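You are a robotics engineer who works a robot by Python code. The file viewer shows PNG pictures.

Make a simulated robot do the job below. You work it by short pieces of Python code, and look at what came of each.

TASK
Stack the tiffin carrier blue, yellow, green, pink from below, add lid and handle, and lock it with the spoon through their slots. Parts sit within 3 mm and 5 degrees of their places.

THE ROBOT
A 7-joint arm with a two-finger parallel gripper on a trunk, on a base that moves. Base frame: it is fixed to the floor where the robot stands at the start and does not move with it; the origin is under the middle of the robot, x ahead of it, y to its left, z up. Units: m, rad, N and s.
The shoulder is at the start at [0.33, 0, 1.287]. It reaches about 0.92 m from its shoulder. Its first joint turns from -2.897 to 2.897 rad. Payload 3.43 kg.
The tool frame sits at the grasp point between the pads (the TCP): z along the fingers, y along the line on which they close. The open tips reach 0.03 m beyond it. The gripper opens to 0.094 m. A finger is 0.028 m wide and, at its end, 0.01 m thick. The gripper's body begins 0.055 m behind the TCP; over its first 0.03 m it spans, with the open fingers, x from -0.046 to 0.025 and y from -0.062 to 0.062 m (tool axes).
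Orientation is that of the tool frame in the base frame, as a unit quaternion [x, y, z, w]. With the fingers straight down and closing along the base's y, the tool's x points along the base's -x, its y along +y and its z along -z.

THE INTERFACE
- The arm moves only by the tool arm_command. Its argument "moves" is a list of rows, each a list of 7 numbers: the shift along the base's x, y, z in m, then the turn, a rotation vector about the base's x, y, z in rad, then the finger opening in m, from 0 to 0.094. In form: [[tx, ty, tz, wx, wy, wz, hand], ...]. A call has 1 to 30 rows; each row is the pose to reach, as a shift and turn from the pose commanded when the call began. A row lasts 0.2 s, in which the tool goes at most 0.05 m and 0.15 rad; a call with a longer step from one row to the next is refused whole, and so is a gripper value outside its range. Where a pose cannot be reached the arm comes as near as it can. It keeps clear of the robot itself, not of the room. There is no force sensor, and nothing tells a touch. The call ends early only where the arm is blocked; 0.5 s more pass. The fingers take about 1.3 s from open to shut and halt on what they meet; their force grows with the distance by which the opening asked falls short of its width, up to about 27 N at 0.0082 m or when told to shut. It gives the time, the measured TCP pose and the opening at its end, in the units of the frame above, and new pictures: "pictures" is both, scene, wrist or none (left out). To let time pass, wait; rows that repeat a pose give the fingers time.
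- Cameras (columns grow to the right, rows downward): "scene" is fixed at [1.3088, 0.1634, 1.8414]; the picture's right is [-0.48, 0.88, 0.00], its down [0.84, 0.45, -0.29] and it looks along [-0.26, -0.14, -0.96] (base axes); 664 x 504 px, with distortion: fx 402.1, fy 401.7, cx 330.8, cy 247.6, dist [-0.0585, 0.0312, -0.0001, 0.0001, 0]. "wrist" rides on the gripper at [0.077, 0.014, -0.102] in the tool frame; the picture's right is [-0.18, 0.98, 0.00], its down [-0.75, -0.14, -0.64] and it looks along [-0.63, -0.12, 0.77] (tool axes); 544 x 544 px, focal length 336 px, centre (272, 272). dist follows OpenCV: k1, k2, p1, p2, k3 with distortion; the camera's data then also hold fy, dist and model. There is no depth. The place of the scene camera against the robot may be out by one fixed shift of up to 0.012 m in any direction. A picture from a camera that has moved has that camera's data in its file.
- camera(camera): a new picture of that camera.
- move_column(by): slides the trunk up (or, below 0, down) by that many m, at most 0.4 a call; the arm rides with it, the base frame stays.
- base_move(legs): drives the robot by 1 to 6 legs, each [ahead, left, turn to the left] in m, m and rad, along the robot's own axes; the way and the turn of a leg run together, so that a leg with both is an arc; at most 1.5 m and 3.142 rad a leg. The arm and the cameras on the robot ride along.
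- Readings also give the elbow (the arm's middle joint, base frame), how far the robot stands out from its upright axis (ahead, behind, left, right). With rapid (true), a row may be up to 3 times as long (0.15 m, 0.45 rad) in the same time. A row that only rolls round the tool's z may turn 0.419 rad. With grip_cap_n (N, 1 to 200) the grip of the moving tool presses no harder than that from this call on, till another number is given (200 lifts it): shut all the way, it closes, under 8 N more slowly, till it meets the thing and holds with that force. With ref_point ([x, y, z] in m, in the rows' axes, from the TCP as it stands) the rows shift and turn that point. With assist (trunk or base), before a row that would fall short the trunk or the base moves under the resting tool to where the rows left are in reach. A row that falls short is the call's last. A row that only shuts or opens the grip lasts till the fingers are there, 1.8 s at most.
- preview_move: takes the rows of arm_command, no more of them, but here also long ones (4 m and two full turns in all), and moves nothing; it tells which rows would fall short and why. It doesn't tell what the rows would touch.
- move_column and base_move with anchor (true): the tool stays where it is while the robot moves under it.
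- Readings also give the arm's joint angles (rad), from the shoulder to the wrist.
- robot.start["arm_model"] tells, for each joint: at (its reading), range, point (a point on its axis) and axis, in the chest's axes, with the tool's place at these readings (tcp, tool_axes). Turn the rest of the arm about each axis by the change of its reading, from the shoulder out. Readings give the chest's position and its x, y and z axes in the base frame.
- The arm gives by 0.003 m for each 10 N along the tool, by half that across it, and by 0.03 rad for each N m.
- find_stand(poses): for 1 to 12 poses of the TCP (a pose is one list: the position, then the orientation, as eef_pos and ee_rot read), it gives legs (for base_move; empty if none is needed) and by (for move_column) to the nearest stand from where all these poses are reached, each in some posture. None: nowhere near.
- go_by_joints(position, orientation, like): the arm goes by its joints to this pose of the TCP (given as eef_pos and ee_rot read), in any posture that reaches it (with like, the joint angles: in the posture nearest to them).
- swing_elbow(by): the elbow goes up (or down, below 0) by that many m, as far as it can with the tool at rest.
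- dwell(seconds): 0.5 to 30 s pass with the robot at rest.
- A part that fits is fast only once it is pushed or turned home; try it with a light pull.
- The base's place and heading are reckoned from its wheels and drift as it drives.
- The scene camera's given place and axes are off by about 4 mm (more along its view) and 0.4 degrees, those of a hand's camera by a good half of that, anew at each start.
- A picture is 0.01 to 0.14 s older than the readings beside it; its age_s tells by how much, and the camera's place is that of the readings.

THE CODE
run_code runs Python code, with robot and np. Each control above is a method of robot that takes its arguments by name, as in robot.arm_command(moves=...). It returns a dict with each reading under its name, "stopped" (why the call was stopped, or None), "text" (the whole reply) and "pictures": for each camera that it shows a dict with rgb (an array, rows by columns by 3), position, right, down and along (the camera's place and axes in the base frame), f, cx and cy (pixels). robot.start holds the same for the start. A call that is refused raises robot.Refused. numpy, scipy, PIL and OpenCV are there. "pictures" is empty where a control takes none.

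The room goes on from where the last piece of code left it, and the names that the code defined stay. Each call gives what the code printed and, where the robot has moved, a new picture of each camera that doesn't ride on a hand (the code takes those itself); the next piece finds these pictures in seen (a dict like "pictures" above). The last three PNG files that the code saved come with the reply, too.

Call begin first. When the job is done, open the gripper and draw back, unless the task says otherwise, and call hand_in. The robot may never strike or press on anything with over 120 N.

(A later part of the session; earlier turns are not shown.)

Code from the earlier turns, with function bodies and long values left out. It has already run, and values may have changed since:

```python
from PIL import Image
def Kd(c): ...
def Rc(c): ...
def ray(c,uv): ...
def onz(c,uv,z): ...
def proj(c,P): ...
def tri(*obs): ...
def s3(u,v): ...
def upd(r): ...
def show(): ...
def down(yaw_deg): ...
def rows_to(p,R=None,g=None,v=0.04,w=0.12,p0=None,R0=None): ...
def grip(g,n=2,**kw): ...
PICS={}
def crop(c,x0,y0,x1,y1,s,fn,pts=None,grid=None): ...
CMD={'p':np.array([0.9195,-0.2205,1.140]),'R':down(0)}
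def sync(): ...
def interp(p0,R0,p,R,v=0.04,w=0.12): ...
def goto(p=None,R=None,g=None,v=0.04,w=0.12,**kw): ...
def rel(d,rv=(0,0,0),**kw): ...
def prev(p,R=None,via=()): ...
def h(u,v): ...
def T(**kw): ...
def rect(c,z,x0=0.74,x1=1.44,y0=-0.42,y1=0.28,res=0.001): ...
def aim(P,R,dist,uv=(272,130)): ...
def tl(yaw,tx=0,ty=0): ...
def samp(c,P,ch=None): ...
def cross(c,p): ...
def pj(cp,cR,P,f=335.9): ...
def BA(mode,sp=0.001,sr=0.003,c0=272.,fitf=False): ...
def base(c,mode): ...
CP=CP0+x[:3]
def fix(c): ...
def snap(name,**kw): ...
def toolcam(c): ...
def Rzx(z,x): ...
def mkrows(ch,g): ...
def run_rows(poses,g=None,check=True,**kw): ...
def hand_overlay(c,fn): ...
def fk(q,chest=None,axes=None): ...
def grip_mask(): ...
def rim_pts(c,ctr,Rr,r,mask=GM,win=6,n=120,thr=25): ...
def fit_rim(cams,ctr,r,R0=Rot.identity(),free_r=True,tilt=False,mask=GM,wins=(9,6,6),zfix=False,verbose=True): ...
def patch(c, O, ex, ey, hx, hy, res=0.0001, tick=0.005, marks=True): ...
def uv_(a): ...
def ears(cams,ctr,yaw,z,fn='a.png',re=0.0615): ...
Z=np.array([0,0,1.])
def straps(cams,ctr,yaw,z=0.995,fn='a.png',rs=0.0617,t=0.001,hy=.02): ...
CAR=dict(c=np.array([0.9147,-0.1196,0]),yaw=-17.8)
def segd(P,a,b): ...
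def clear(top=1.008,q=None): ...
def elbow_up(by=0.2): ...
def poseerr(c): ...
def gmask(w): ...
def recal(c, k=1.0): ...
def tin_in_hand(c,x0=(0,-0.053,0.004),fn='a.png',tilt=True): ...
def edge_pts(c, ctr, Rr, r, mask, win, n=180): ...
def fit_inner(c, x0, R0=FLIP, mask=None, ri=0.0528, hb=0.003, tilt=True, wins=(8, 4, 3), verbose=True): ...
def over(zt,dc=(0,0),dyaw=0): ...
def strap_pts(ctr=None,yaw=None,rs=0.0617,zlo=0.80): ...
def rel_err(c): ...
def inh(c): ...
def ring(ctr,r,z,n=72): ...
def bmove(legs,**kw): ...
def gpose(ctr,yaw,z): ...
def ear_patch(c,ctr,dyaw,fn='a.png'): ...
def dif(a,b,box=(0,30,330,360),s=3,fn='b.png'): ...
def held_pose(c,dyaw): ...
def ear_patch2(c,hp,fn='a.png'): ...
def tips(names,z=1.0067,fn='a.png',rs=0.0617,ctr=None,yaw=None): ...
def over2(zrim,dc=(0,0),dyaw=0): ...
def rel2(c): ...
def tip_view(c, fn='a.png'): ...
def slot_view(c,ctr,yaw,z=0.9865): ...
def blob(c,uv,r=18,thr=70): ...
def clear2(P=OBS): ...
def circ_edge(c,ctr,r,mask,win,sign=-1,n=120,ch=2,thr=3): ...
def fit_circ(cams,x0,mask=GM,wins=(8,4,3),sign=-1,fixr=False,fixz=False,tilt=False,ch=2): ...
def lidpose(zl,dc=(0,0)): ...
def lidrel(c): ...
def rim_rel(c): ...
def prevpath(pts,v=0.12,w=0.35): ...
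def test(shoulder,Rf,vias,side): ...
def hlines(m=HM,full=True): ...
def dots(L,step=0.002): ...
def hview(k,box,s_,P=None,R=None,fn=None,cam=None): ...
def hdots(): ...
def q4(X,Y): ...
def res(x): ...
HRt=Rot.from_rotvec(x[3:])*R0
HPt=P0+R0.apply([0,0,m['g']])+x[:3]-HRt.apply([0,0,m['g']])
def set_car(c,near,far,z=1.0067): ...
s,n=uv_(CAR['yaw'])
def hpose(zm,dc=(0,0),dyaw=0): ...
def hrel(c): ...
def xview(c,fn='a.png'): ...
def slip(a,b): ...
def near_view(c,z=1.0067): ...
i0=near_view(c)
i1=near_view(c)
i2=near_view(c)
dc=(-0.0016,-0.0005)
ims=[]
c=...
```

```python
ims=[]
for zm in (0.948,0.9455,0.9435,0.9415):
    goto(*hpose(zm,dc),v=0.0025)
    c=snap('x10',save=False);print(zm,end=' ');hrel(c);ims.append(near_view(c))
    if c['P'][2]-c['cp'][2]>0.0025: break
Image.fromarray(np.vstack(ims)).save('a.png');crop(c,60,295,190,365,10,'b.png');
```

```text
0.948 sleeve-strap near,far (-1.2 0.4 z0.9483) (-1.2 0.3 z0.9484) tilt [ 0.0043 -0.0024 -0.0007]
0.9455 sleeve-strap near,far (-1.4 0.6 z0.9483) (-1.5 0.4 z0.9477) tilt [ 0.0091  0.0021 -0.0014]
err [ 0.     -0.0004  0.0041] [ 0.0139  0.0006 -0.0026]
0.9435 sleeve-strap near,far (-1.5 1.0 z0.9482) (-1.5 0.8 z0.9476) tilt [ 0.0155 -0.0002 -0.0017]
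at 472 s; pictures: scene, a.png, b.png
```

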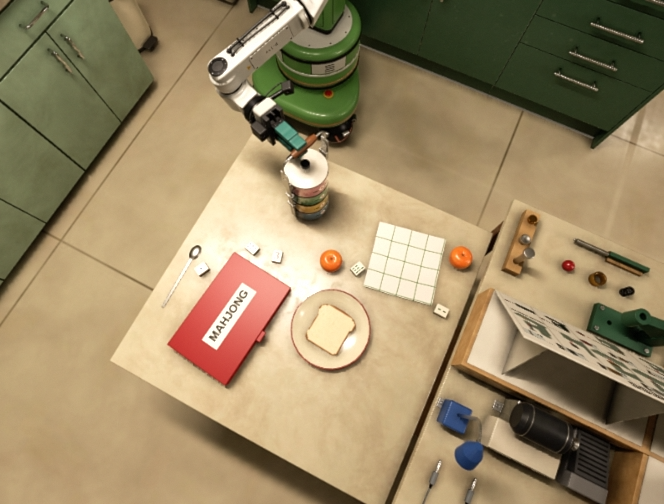

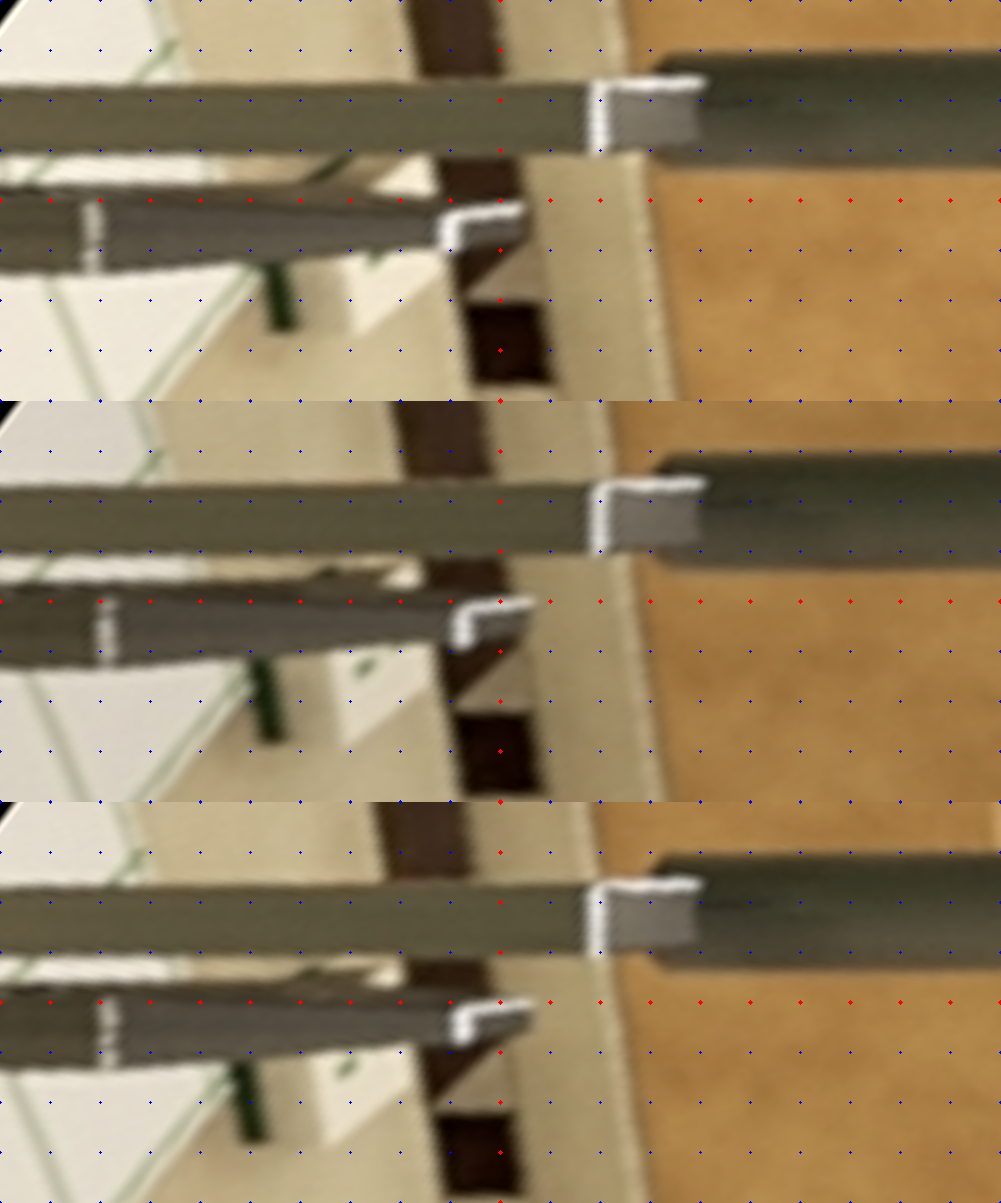

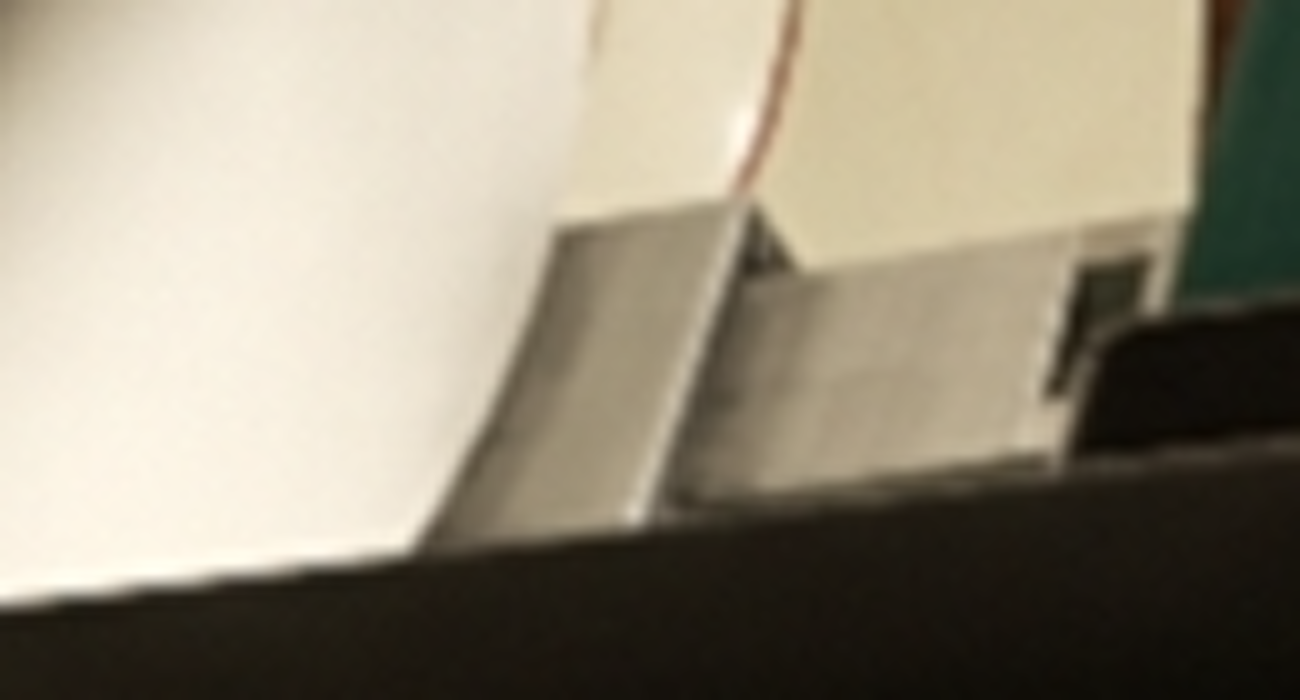

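```python
import inspect
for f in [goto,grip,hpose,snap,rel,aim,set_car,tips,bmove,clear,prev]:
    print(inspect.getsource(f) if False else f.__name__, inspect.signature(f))
print(dc, CAR)
show()
goto(*hpose(0.9475,dc),v=0.003)
show()
c=snap('h_unl',True)
```

```text
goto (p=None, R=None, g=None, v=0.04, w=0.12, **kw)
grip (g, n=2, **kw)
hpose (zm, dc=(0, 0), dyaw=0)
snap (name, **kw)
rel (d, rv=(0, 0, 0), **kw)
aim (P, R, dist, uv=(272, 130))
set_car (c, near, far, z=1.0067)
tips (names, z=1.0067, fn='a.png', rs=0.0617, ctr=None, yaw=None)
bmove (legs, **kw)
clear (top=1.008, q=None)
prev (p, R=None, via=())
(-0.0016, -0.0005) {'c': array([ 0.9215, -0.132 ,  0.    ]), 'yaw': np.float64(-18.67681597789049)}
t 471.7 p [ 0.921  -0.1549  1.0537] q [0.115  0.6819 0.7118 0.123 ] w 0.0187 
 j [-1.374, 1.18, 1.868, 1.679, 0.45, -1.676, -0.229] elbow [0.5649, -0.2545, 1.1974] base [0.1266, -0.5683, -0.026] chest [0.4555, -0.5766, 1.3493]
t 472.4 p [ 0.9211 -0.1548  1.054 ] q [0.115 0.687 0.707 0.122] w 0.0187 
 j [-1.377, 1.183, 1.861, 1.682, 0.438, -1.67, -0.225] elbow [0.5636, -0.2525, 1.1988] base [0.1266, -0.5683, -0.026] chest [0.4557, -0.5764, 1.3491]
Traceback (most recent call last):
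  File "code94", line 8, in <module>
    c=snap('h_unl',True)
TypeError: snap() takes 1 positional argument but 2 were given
at 472 s; pictures: scene
```

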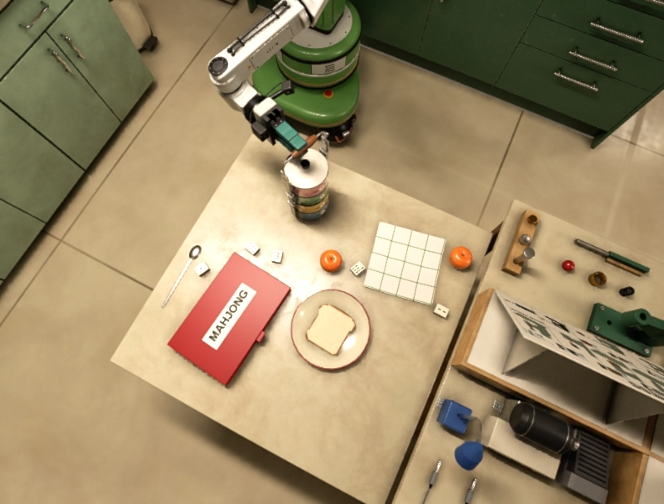

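```python
c=snap('h_unl',save=True)
grip(0.045)
show()
c=snap('h_open',save=True)
```

```text
t 474.2 p [ 0.921  -0.1548  1.0535] q [0.113 0.687 0.708 0.118] w 0.0449 
 j [-1.372, 1.18, 1.857, 1.676, 0.436, -1.677, -0.223] elbow [0.5662, -0.2522, 1.2] base [0.1266, -0.5683, -0.026] chest [0.4557, -0.5764, 1.3492]
at 475 s; pictures: scene, h_unl.png, h_open.png
```

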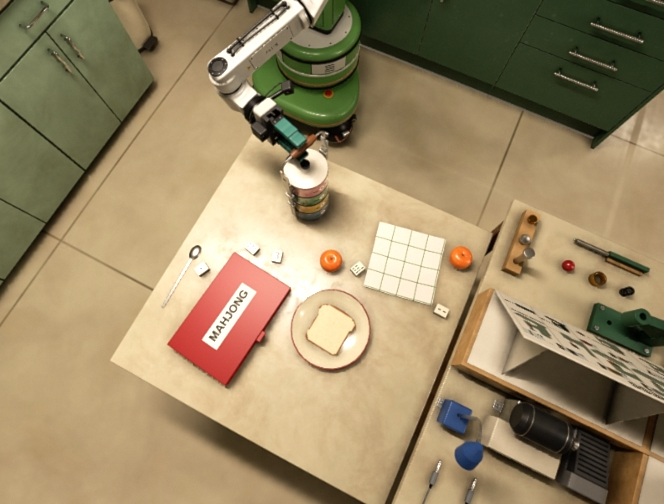

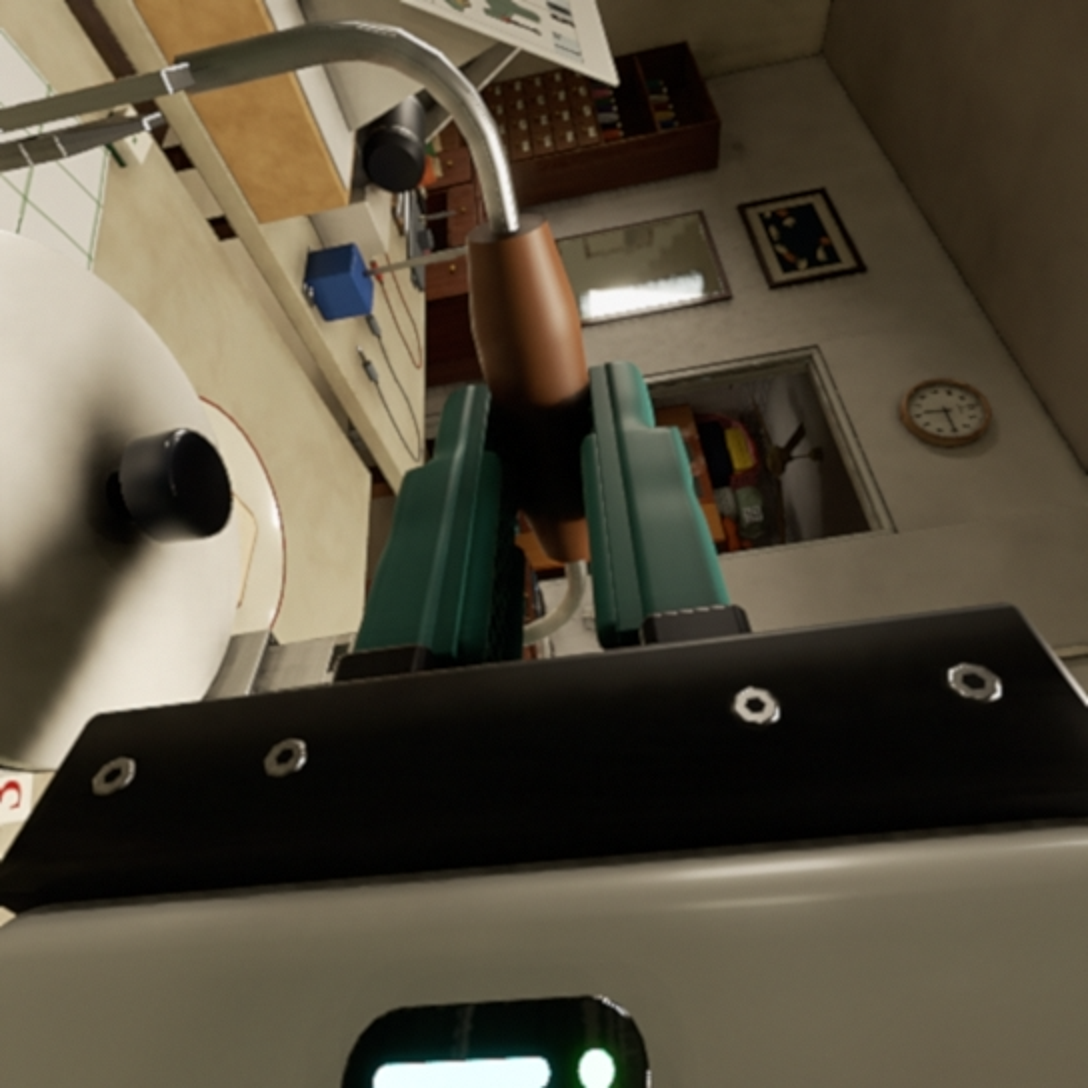

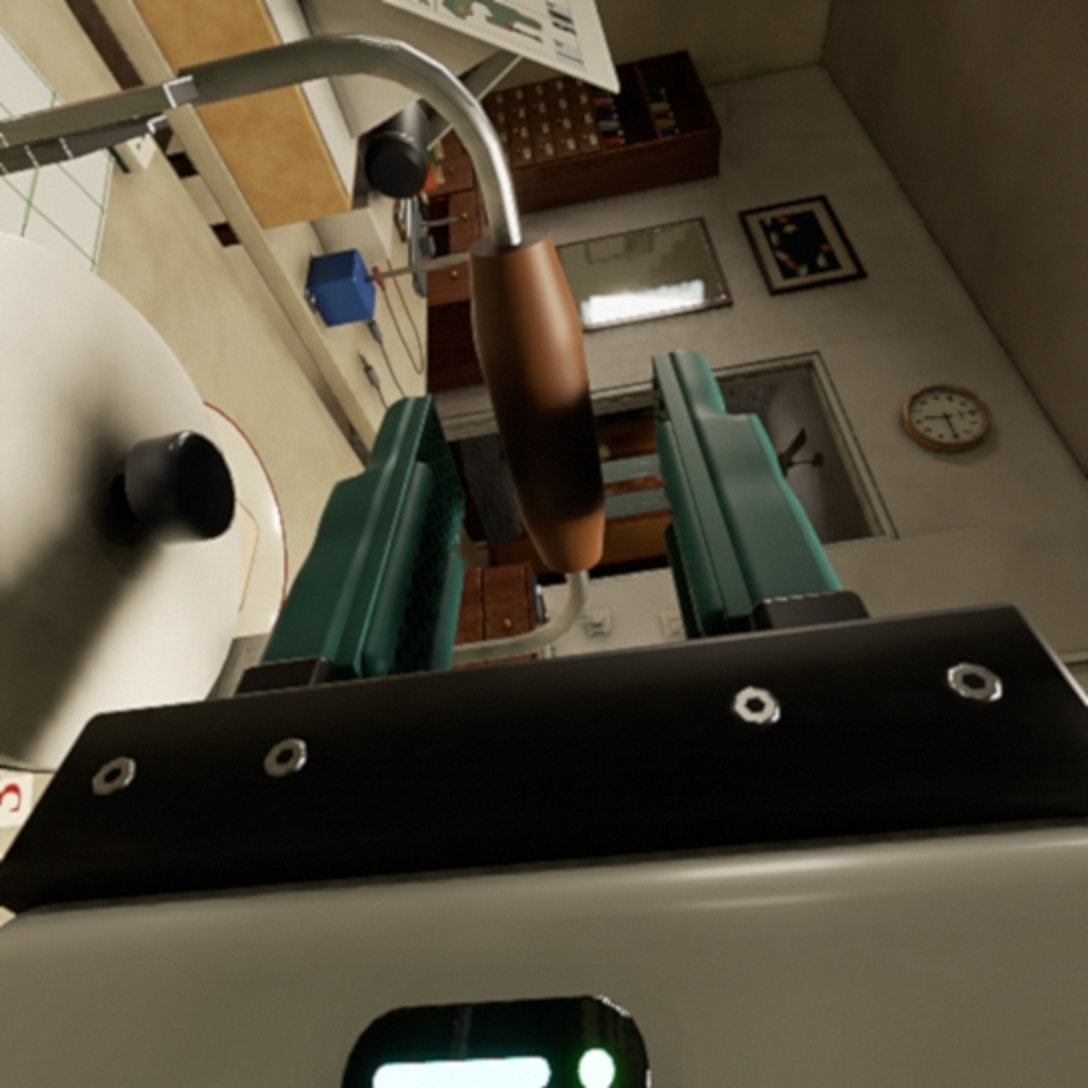

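```python
goto(*hpose(0.9475,(dc[0],-0.05)),v=0.02)
show()
c=snap('h_r1',save=True)
try:
    goto(*hpose(0.9475,(dc[0],-0.078)),v=0.02)
except Exception as e: print(e)
show()
c=snap('h_r2',save=True)
```

```text
t 475.8 p [ 0.9062 -0.2022  1.0535] q [0.113 0.687 0.708 0.118] w 0.0449 
 j [-1.375, 1.157, 1.894, 1.81, 0.471, -1.813, -0.19] elbow [0.5632, -0.2551, 1.1895] base [0.1266, -0.5683, -0.025] chest [0.4557, -0.5763, 1.3492]
t 477.3 p [ 0.8963 -0.2265  1.0533] q [0.113 0.687 0.708 0.118] w 0.0449 
 j [-1.375, 1.138, 1.909, 1.876, 0.501, -1.883, -0.162] elbow [0.5626, -0.2602, 1.1826] base [0.1266, -0.5683, -0.026] chest [0.4558, -0.5763, 1.3489]
at 478 s; pictures: scene, h_r1.png, h_r2.png
```

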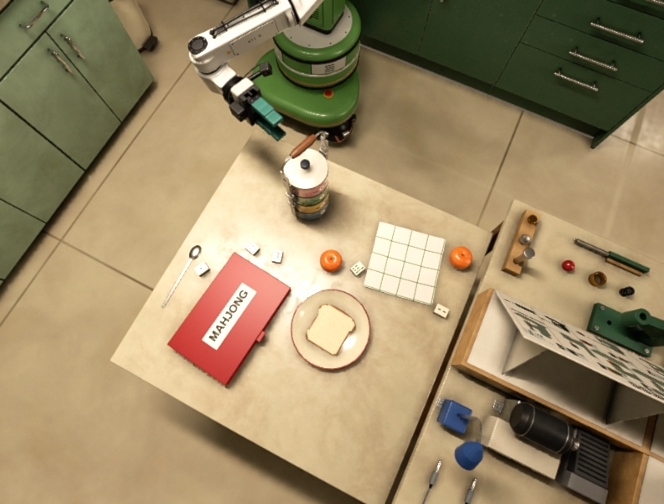

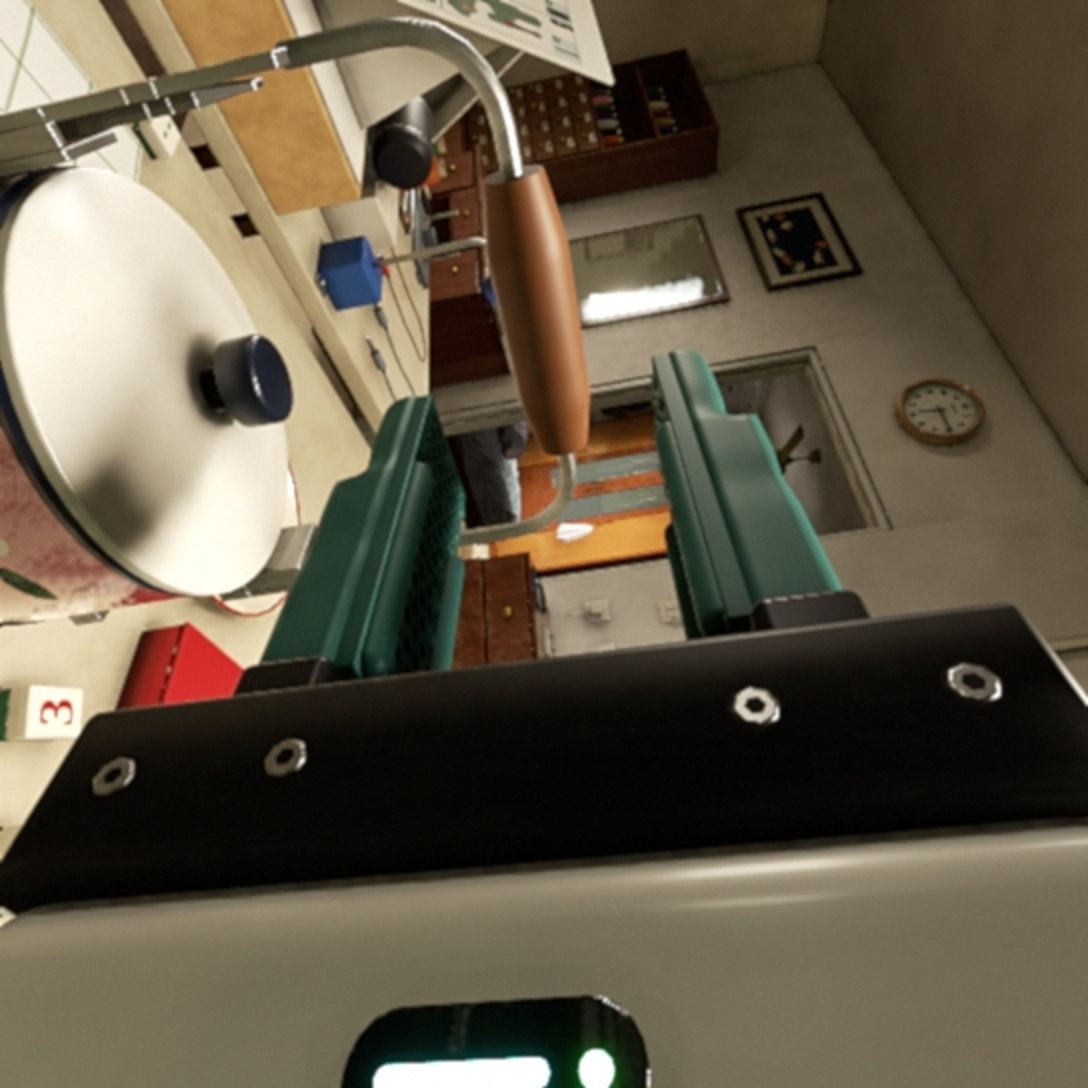

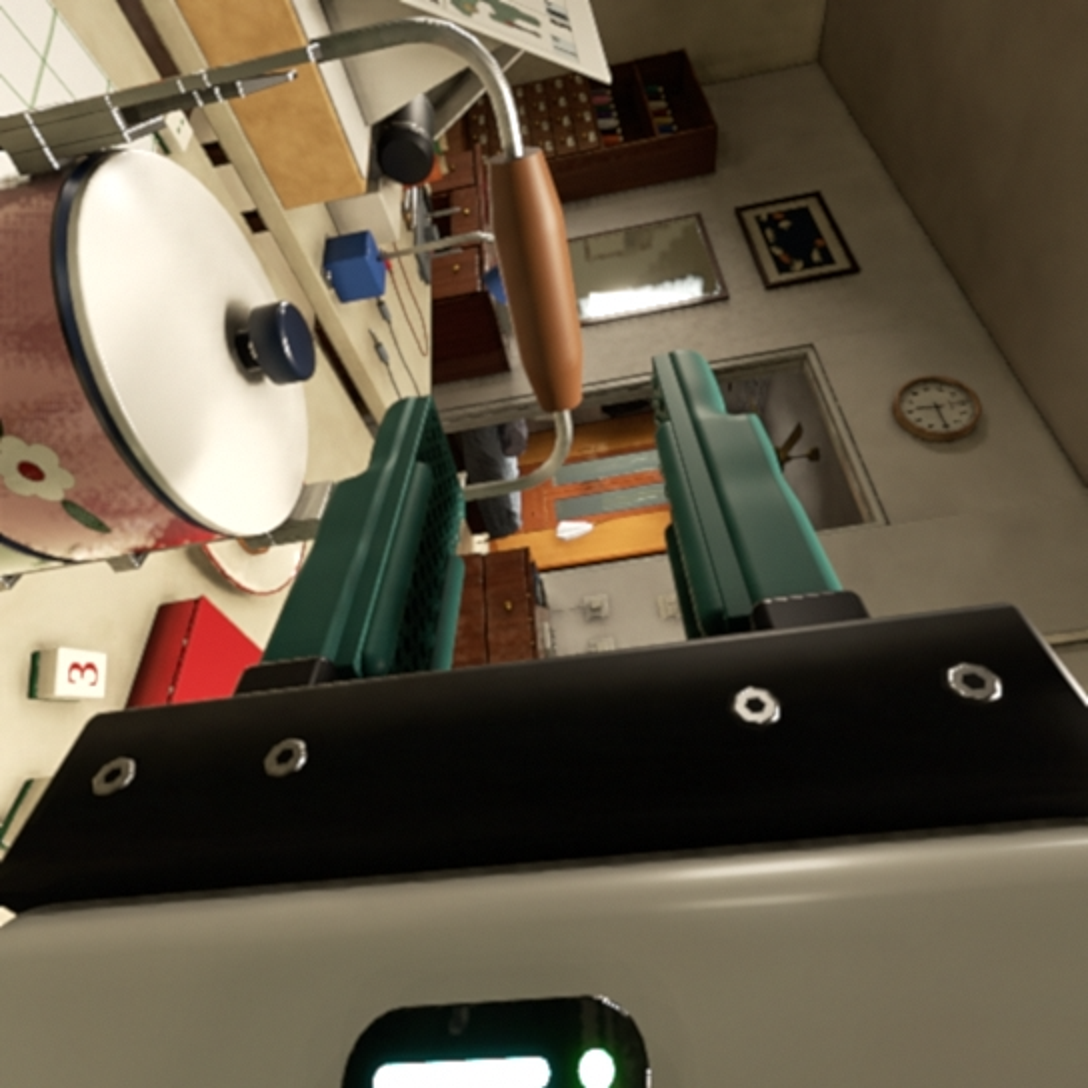

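```python
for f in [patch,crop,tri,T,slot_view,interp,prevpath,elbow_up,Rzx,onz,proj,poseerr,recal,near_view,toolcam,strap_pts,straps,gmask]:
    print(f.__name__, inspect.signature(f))
print(s,n,CAR)
c=PICS['h_r2']
O=CAR['c']+np.array([0,0,0.975])-0.06*s
from PIL import Image
im=patch(c,O,s,Z,0.03,0.055,0.0001,0.005)
print(type(im))
try:
    im.save('a.png')
except Exception as e:
    Image.fromarray(im).save('a.png')
```

```text
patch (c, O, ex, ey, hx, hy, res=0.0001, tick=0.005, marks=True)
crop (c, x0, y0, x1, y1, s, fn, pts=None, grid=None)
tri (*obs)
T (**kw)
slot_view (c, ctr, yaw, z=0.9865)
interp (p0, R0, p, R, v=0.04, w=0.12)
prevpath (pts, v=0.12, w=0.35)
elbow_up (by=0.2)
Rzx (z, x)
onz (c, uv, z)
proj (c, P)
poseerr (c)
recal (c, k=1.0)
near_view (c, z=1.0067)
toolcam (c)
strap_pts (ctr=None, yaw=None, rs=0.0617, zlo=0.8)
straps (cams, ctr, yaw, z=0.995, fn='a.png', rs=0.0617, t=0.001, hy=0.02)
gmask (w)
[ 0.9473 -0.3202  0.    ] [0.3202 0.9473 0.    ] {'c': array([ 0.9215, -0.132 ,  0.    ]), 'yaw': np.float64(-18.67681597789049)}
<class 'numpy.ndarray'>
at 478 s; pictures: a.png
```

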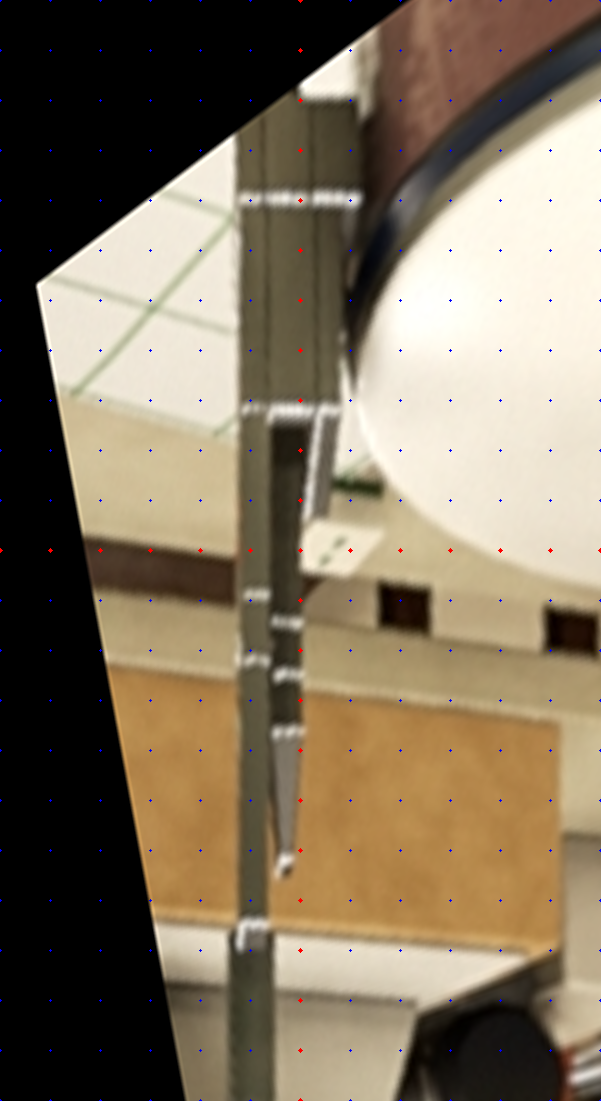

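```python
C0=CAR['c'].copy()
def Rsp(th,yaw):
    ss,nn=uv_(yaw); t=np.radians(th)
    return Rzx(ss*np.sin(t)-Z*np.cos(t), -(ss*np.cos(t)+Z*np.sin(t)))
Ri=Rsp(32,CAR['yaw'])
print(Ri.as_matrix() if hasattr(Ri,'as_matrix') else Ri)
print(CMD)
p0=CMD['p'].copy()
p1=p0-0.10*s-0.02*n+np.array([0,0,0.03])
p2=C0-0.20*s-0.05*n+np.array([0,0,1.06])
p3=C0-0.18*s+np.array([0,0,1.0])
print(prevpath([(p1,CMD['R']),(p2,Ri),(p3,Ri)]))
print(robot.start['arm_model'])
```

```text
[[-0.8034  0.3202  0.502 ]
 [ 0.2716  0.9473 -0.1697]
 [-0.5299  0.     -0.848 ]]
{'p': array([ 0.8962, -0.2278,  1.0536]), 'R': Rotation.from_matrix(array([[-0.9437, -0.0169,  0.3303],
                            [ 0.3307, -0.0235,  0.9435],
                            [-0.0082,  0.9996,  0.0278]]))}
(7, 'every row is in reach')
{'at': [-1.61949, 1.41878, 1.38893, 1.92091, -1.48789, -1.79263, -0.27873], 'range': [[-2.86234, 2.86234], [-1.15192, 2.16421], [-2.56563, 2.56563], [0.03491, 2.56563], [-2.86234, 2.86234], [-2.00713, 2.00713], [-3.00197, 3.00197]], 'point': [[-0.0002, -0.0002, 0.1003], [-0.0002, -0.0002, 0.0003], [-0.0055, 0.1097, -0.0166], [0.0188, 0.3689, -0.0491], [0.1284, 0.3765, -0.029], [0.3205, 0.2544, 0.0202], [0.3205, 0.2544, -0.0498]], 'axis': [[0.0001, 0.0001, -1.0], [0.9988, 0.0487, 0.0001], [-0.0482, 0.9873, -0.1512], [0.1881, -0.1397, -0.9722], [0.938, -0.2679, 0.22], [-0.2746, -0.9616, -0.0001], [0.0, 0.0001, -1.0]], 'slides': [False, False, False, False, False, False, False], 'tcp': [0.3205, 0.2545, -0.1848], 'tool_axes': [[-1.0, -0.0005, 0.0], [-0.0005, 1.0, 0.0001], [0.0, 0.0001, -1.0]]}
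at 478 s; pictures: scene
```

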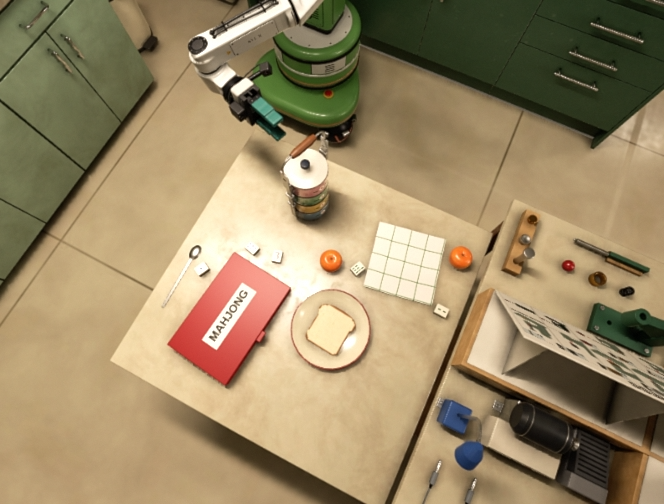

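```python
goto(p1,CMD['R'],v=0.04)
goto(p2,Ri,g=0.06,v=0.03,w=0.14)
show(); print(clear(top=1.07))
c=snap('n1',save=True)
goto(p3,Ri,v=0.03)
show(); print(clear(top=1.07))
c=snap('n2',save=True)
```

```text
t 482.0 p [ 0.7139 -0.1151  1.0615] q [ 0.155  0.949 -0.043  0.271] w 0.0598 
 j [-2.073, 1.265, 1.592, 1.456, -1.731, -1.19, 1.011] elbow [0.3232, -0.2425, 1.235] base [0.1266, -0.5683, -0.026] chest [0.4555, -0.5766, 1.3478]
clear {'upper': 0.515, 'fore': 0.244, 'hp': 0.249, 'hm': 0.259, 'fp': 0.249, 'fm': 0.284} elbow [ 0.3253 -0.2459  1.2357] a6 [ 0.5137 -0.7336  0.445 ] j [-2.073, 1.265, 1.592, 1.456, -1.731, -1.19, 1.011]
None
t 483.5 p [ 0.7501 -0.0776  1.0007] q [ 0.155   0.9493 -0.043   0.2701] w 0.0598 
 j [-1.915, 1.18, 1.569, 1.162, -1.721, -1.161, 1.173] elbow [0.3847, -0.2359, 1.2076] base [0.1266, -0.5683, -0.026] chest [0.4555, -0.5765, 1.3479]
clear {'upper': 0.453, 'fore': 0.193, 'hp': 0.182, 'hm': 0.208, 'fp': 0.182, 'fm': 0.248} elbow [ 0.3823 -0.2394  1.2069] a6 [ 0.6202 -0.6169  0.4846] j [-1.915, 1.18, 1.569, 1.162, -1.721, -1.161, 1.173]
None
at 484 s; pictures: scene, n1.png, n2.png
```

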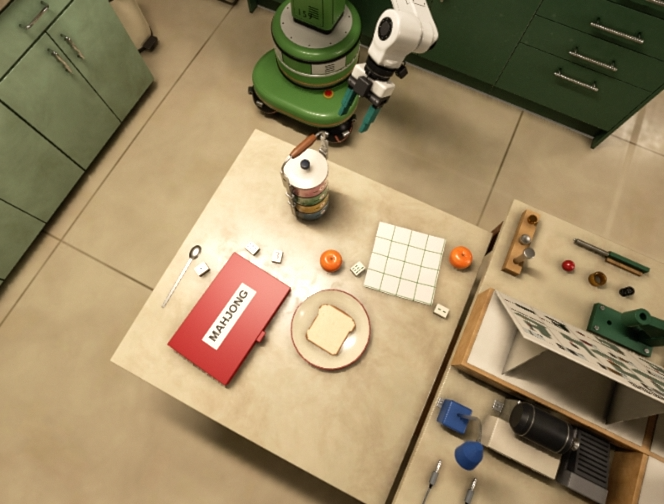

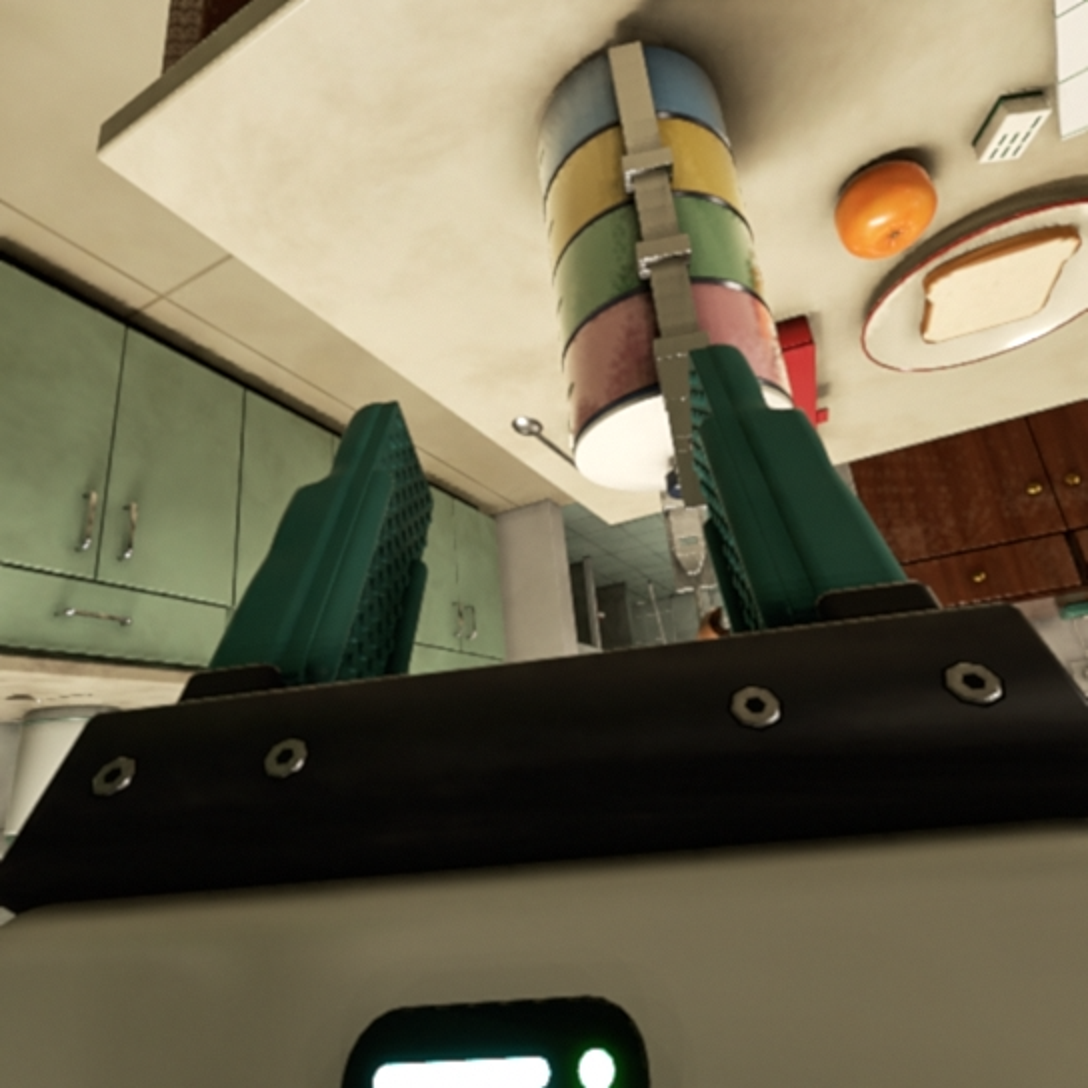

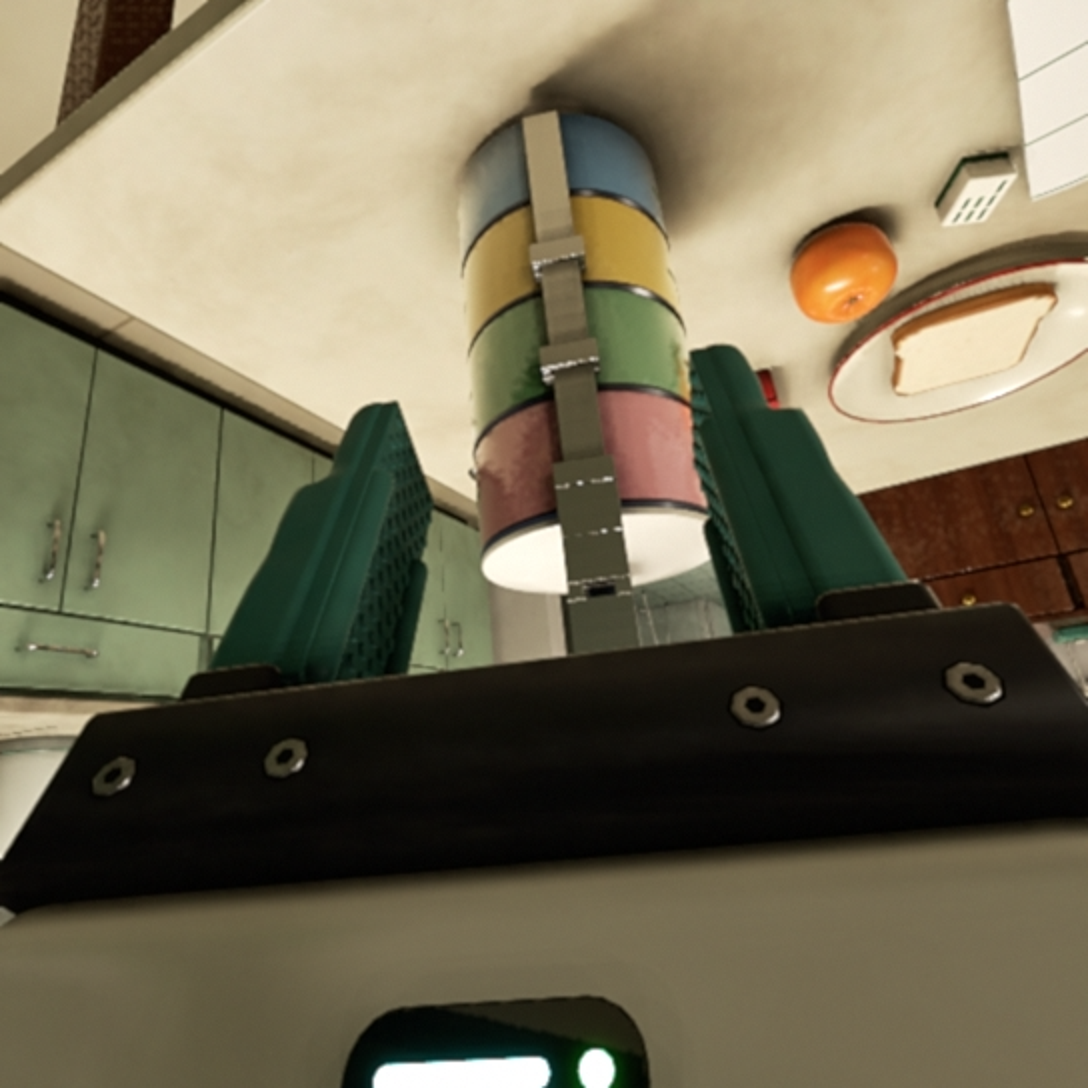

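```python
grip(0.09)
R55=Rsp(55,CAR['yaw'])
def campose(Pc,R): return Pc-R.apply(CP)
Pc=C0+np.array([0,0,0.9875])-(0.0666+0.175)*s
pp=campose(Pc,R55); print(pp, prev(pp,R55))
goto(pp,R55,v=0.02,w=0.1)
show()
c=snap('n3',save=True)
print(poseerr(c), c['position']-Pc)
O=C0+np.array([0,0,0.9865])-0.0666*s
Image.fromarray(patch(c,O,-n,-Z,0.03,0.04,0.0001,0.005)).save('a.png')
```

```text
every row is in reach
[ 0.8068 -0.1066  0.991 ] None
t 486.9 p [ 0.8065 -0.1068  0.9932] q [ 0.144   0.8757 -0.074   0.4549] w 0.0897 
 j [-1.89, 0.949, 1.447, 1.103, -1.925, -1.065, 1.424] elbow [0.4006, -0.273, 1.1356] base [0.1266, -0.5683, -0.026] chest [0.4556, -0.5765, 1.3479]
true-cmd [-0.0005 -0.0001  0.0015] [0.0022 0.0021 0.0016]
None [-0.0006 -0.0003  0.0018]
at 488 s; pictures: scene, n3.png, a.png
```

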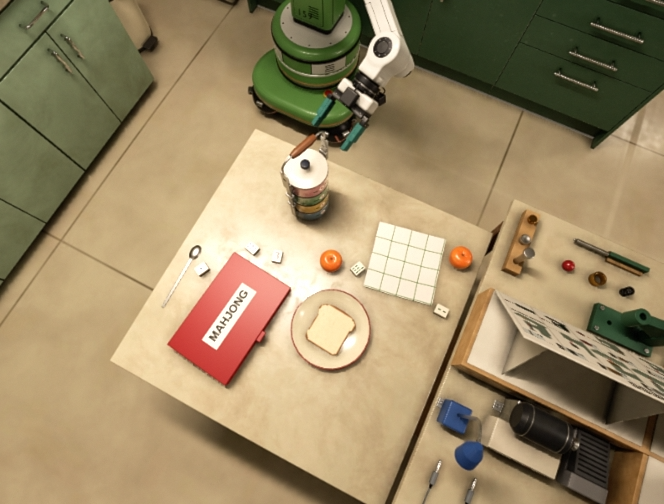

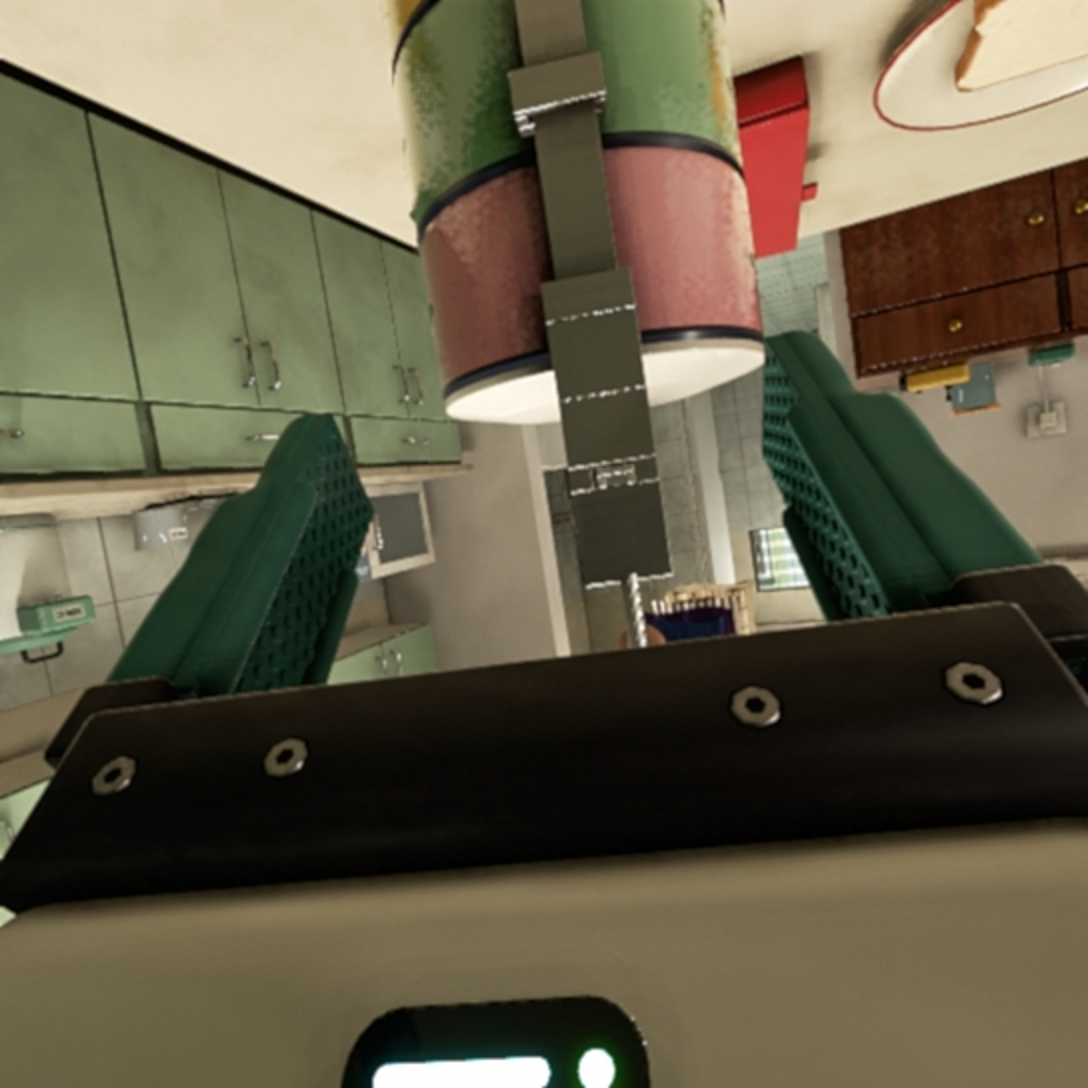

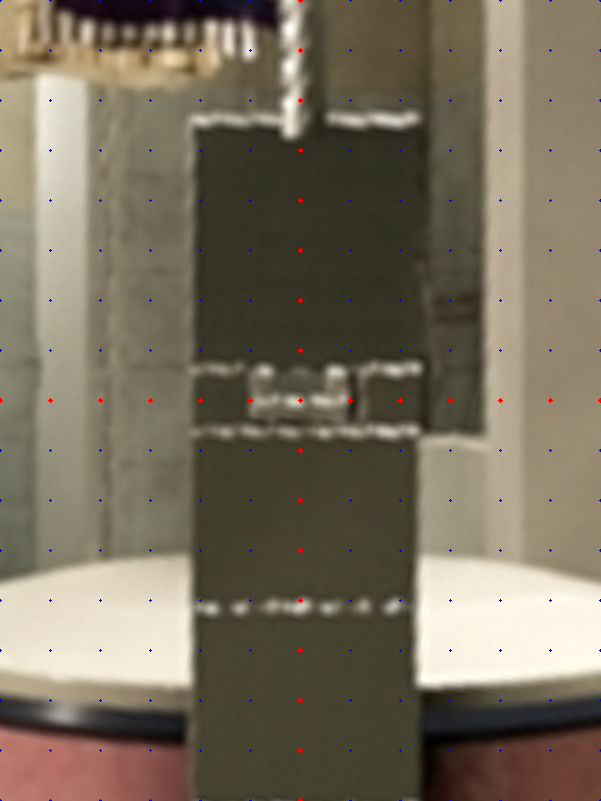

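```python
for nm,dn,dz,ds in [('n4',0,-0.003,0),('n5',0.045,0.01,-0.005),('n6',-0.045,0.01,-0.005)]:
    Pc2=Pc+dn*n+dz*Z+ds*s
    goto(campose(Pc2,R55),R55,v=0.02)
    robot.dwell(seconds=0.5)
    c=snap(nm,save=False); poseerr(c)
def slotpatches(names,fn='a.png',ctr=None,res=0.0001):
    ctr=C0 if ctr is None else ctr
    rows=[]
    for ss in (-0.0666,0.0602):
        rows.append(np.hstack([patch(PICS[k],ctr+np.array([0,0,0.9865])+ss*s,-n,-Z,0.016,0.028,res,0.005) for k in names]))
    Image.fromarray(np.vstack(rows)).save(fn)
slotpatches(['n3','n4','n5','n6'])
```

```text
true-cmd [-0.0008 -0.001   0.002 ] [0.0032 0.0006 0.0016]
true-cmd [ 0.0006 -0.0005  0.0006] [0.0037 0.001  0.0019]
true-cmd [ 0.0012 -0.0005  0.0001] [0.0033 0.0014 0.0013]
at 494 s; pictures: scene, a.png
```

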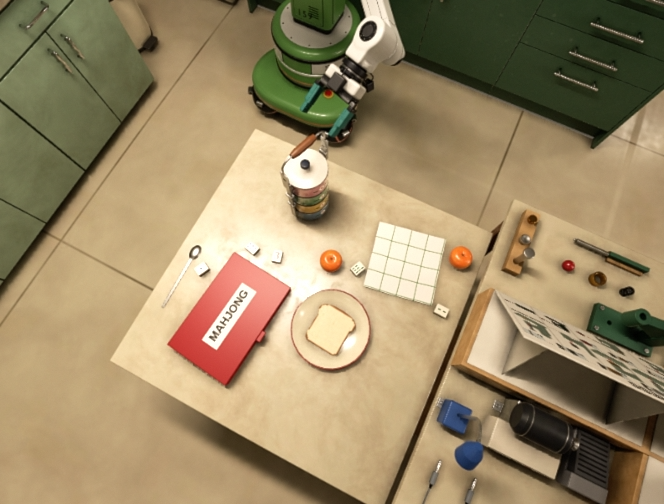

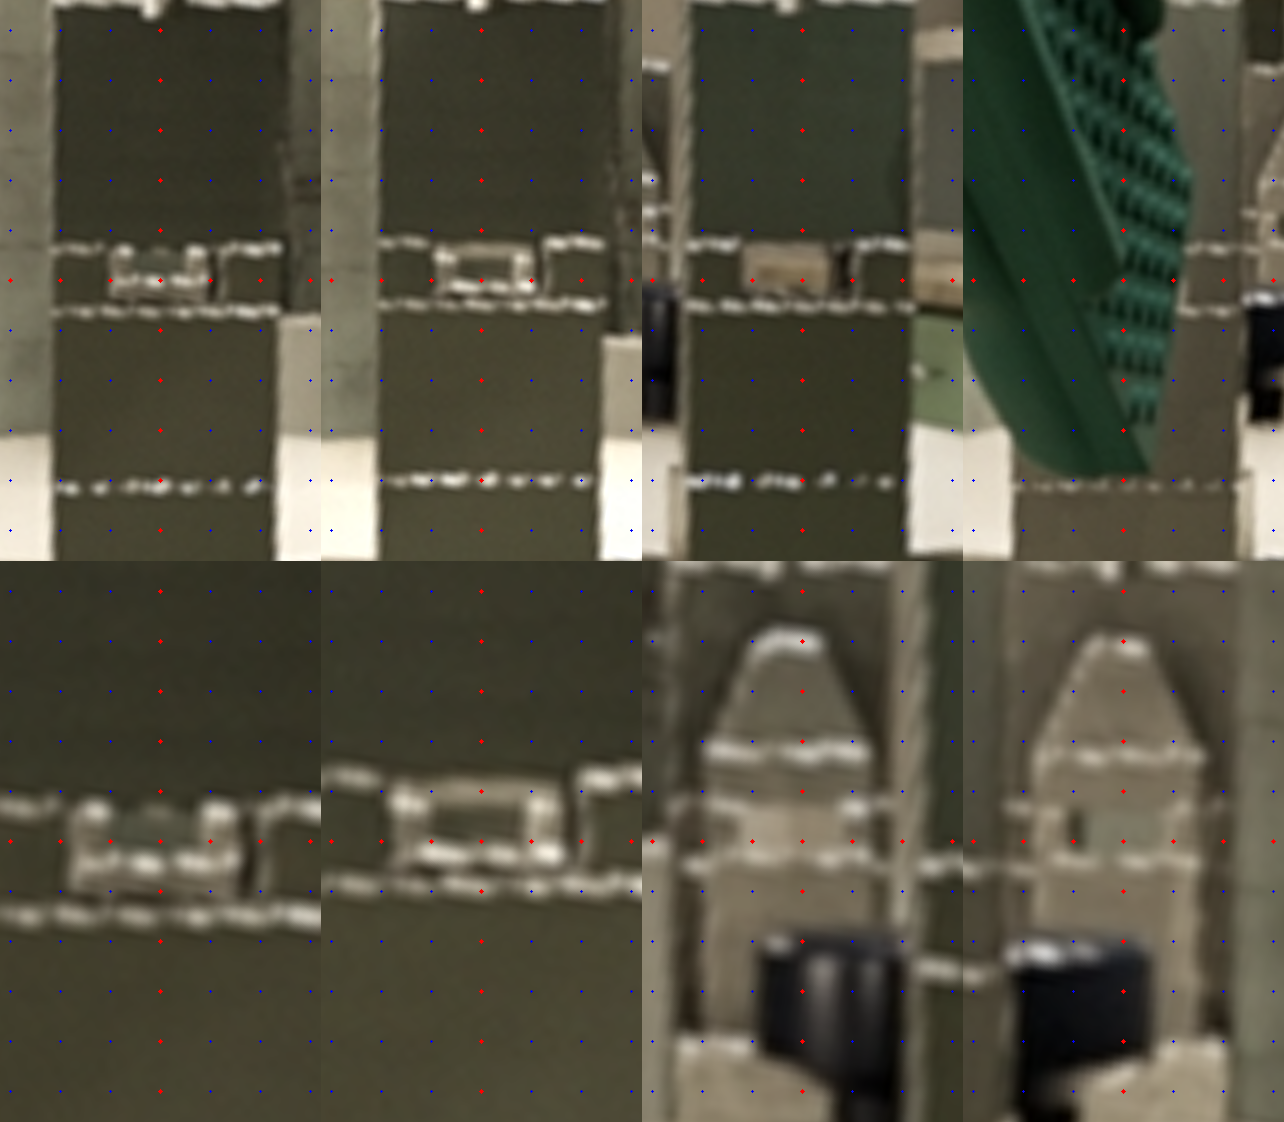

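```python
goto(CMD['p']-0.06*s,R55,v=0.03)
goto(np.array([0.72,-0.25,1.06]),Rsp(20,0),v=0.04,w=0.12)
show(); clear(top=1.07)
def pq(p,R): return list(map(float,p))+list(map(float,R.as_quat()))
poses=[pq([1.213,-0.348,0.765],Rsp(32,3)),pq([1.28,-0.348,0.9],Rsp(0,3)),pq(C0-0.26*s+Z*1.01,Ri),pq(C0-0.09*s+Z*1.01,Ri)]
r=robot.find_stand(poses=poses); print(r['text'])
```

```text
err [-0.0019 -0.0036  0.0005] [0.0037 0.0012 0.0018]
err [-0.0035 -0.0017  0.0031] [ 0.0032 -0.0026  0.0046]
t 496.8 p [ 0.7165 -0.2517  1.0631] q [-0.002   0.9846  0.002   0.1749] w 0.0897 
 j [-2.093, 1.34, 1.674, 2.009, -1.332, -1.227, 0.049] elbow [0.3177, -0.2406, 1.2609] base [0.1266, -0.5683, -0.025] chest [0.4553, -0.5761, 1.3513]
clear {'upper': 0.531, 'fore': 0.258, 'hp': 0.273, 'hm': 0.253, 'fp': 0.307, 'fm': 0.253} elbow [ 0.315  -0.2423  1.263 ] a6 [ 0.0511 -0.9986  0.0135] j [-2.093, 1.34, 1.674, 2.009, -1.332, -1.227, 0.049]
legs: [[0.3, 0.075, 0.0]]
by: -0.1
at 497 s; pictures: scene
```

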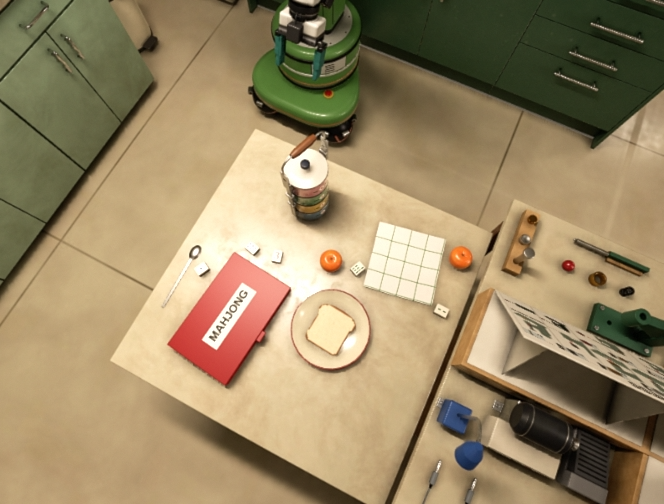

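```python
r=bmove([[0,-0.15,0],[0.33,0,0]])
show(); 
c=snap('s0',save=True)
```

```text
t 501.4 p [ 1.0416 -0.4053  1.0619] q [-0.002   0.9846  0.001   0.1749] w 0.0897 
 j [-2.093, 1.339, 1.674, 2.007, -1.335, -1.225, 0.052] elbow [0.6396, -0.3934, 1.2622] base [0.4485, -0.7232, -0.023] chest [0.7804, -0.7296, 1.3487]
[0.608, 0.45, 0.439, 0.317]
t 501.4 p [ 1.0416 -0.4053  1.0619] q [-0.002   0.9846  0.001   0.1749] w 0.0897 
 j [-2.093, 1.339, 1.674, 2.007, -1.335, -1.225, 0.052] elbow [0.6396, -0.3934, 1.2622] base [0.4485, -0.7232, -0.023] chest [0.7804, -0.7296, 1.3487]
at 502 s; pictures: scene, s0.png
```

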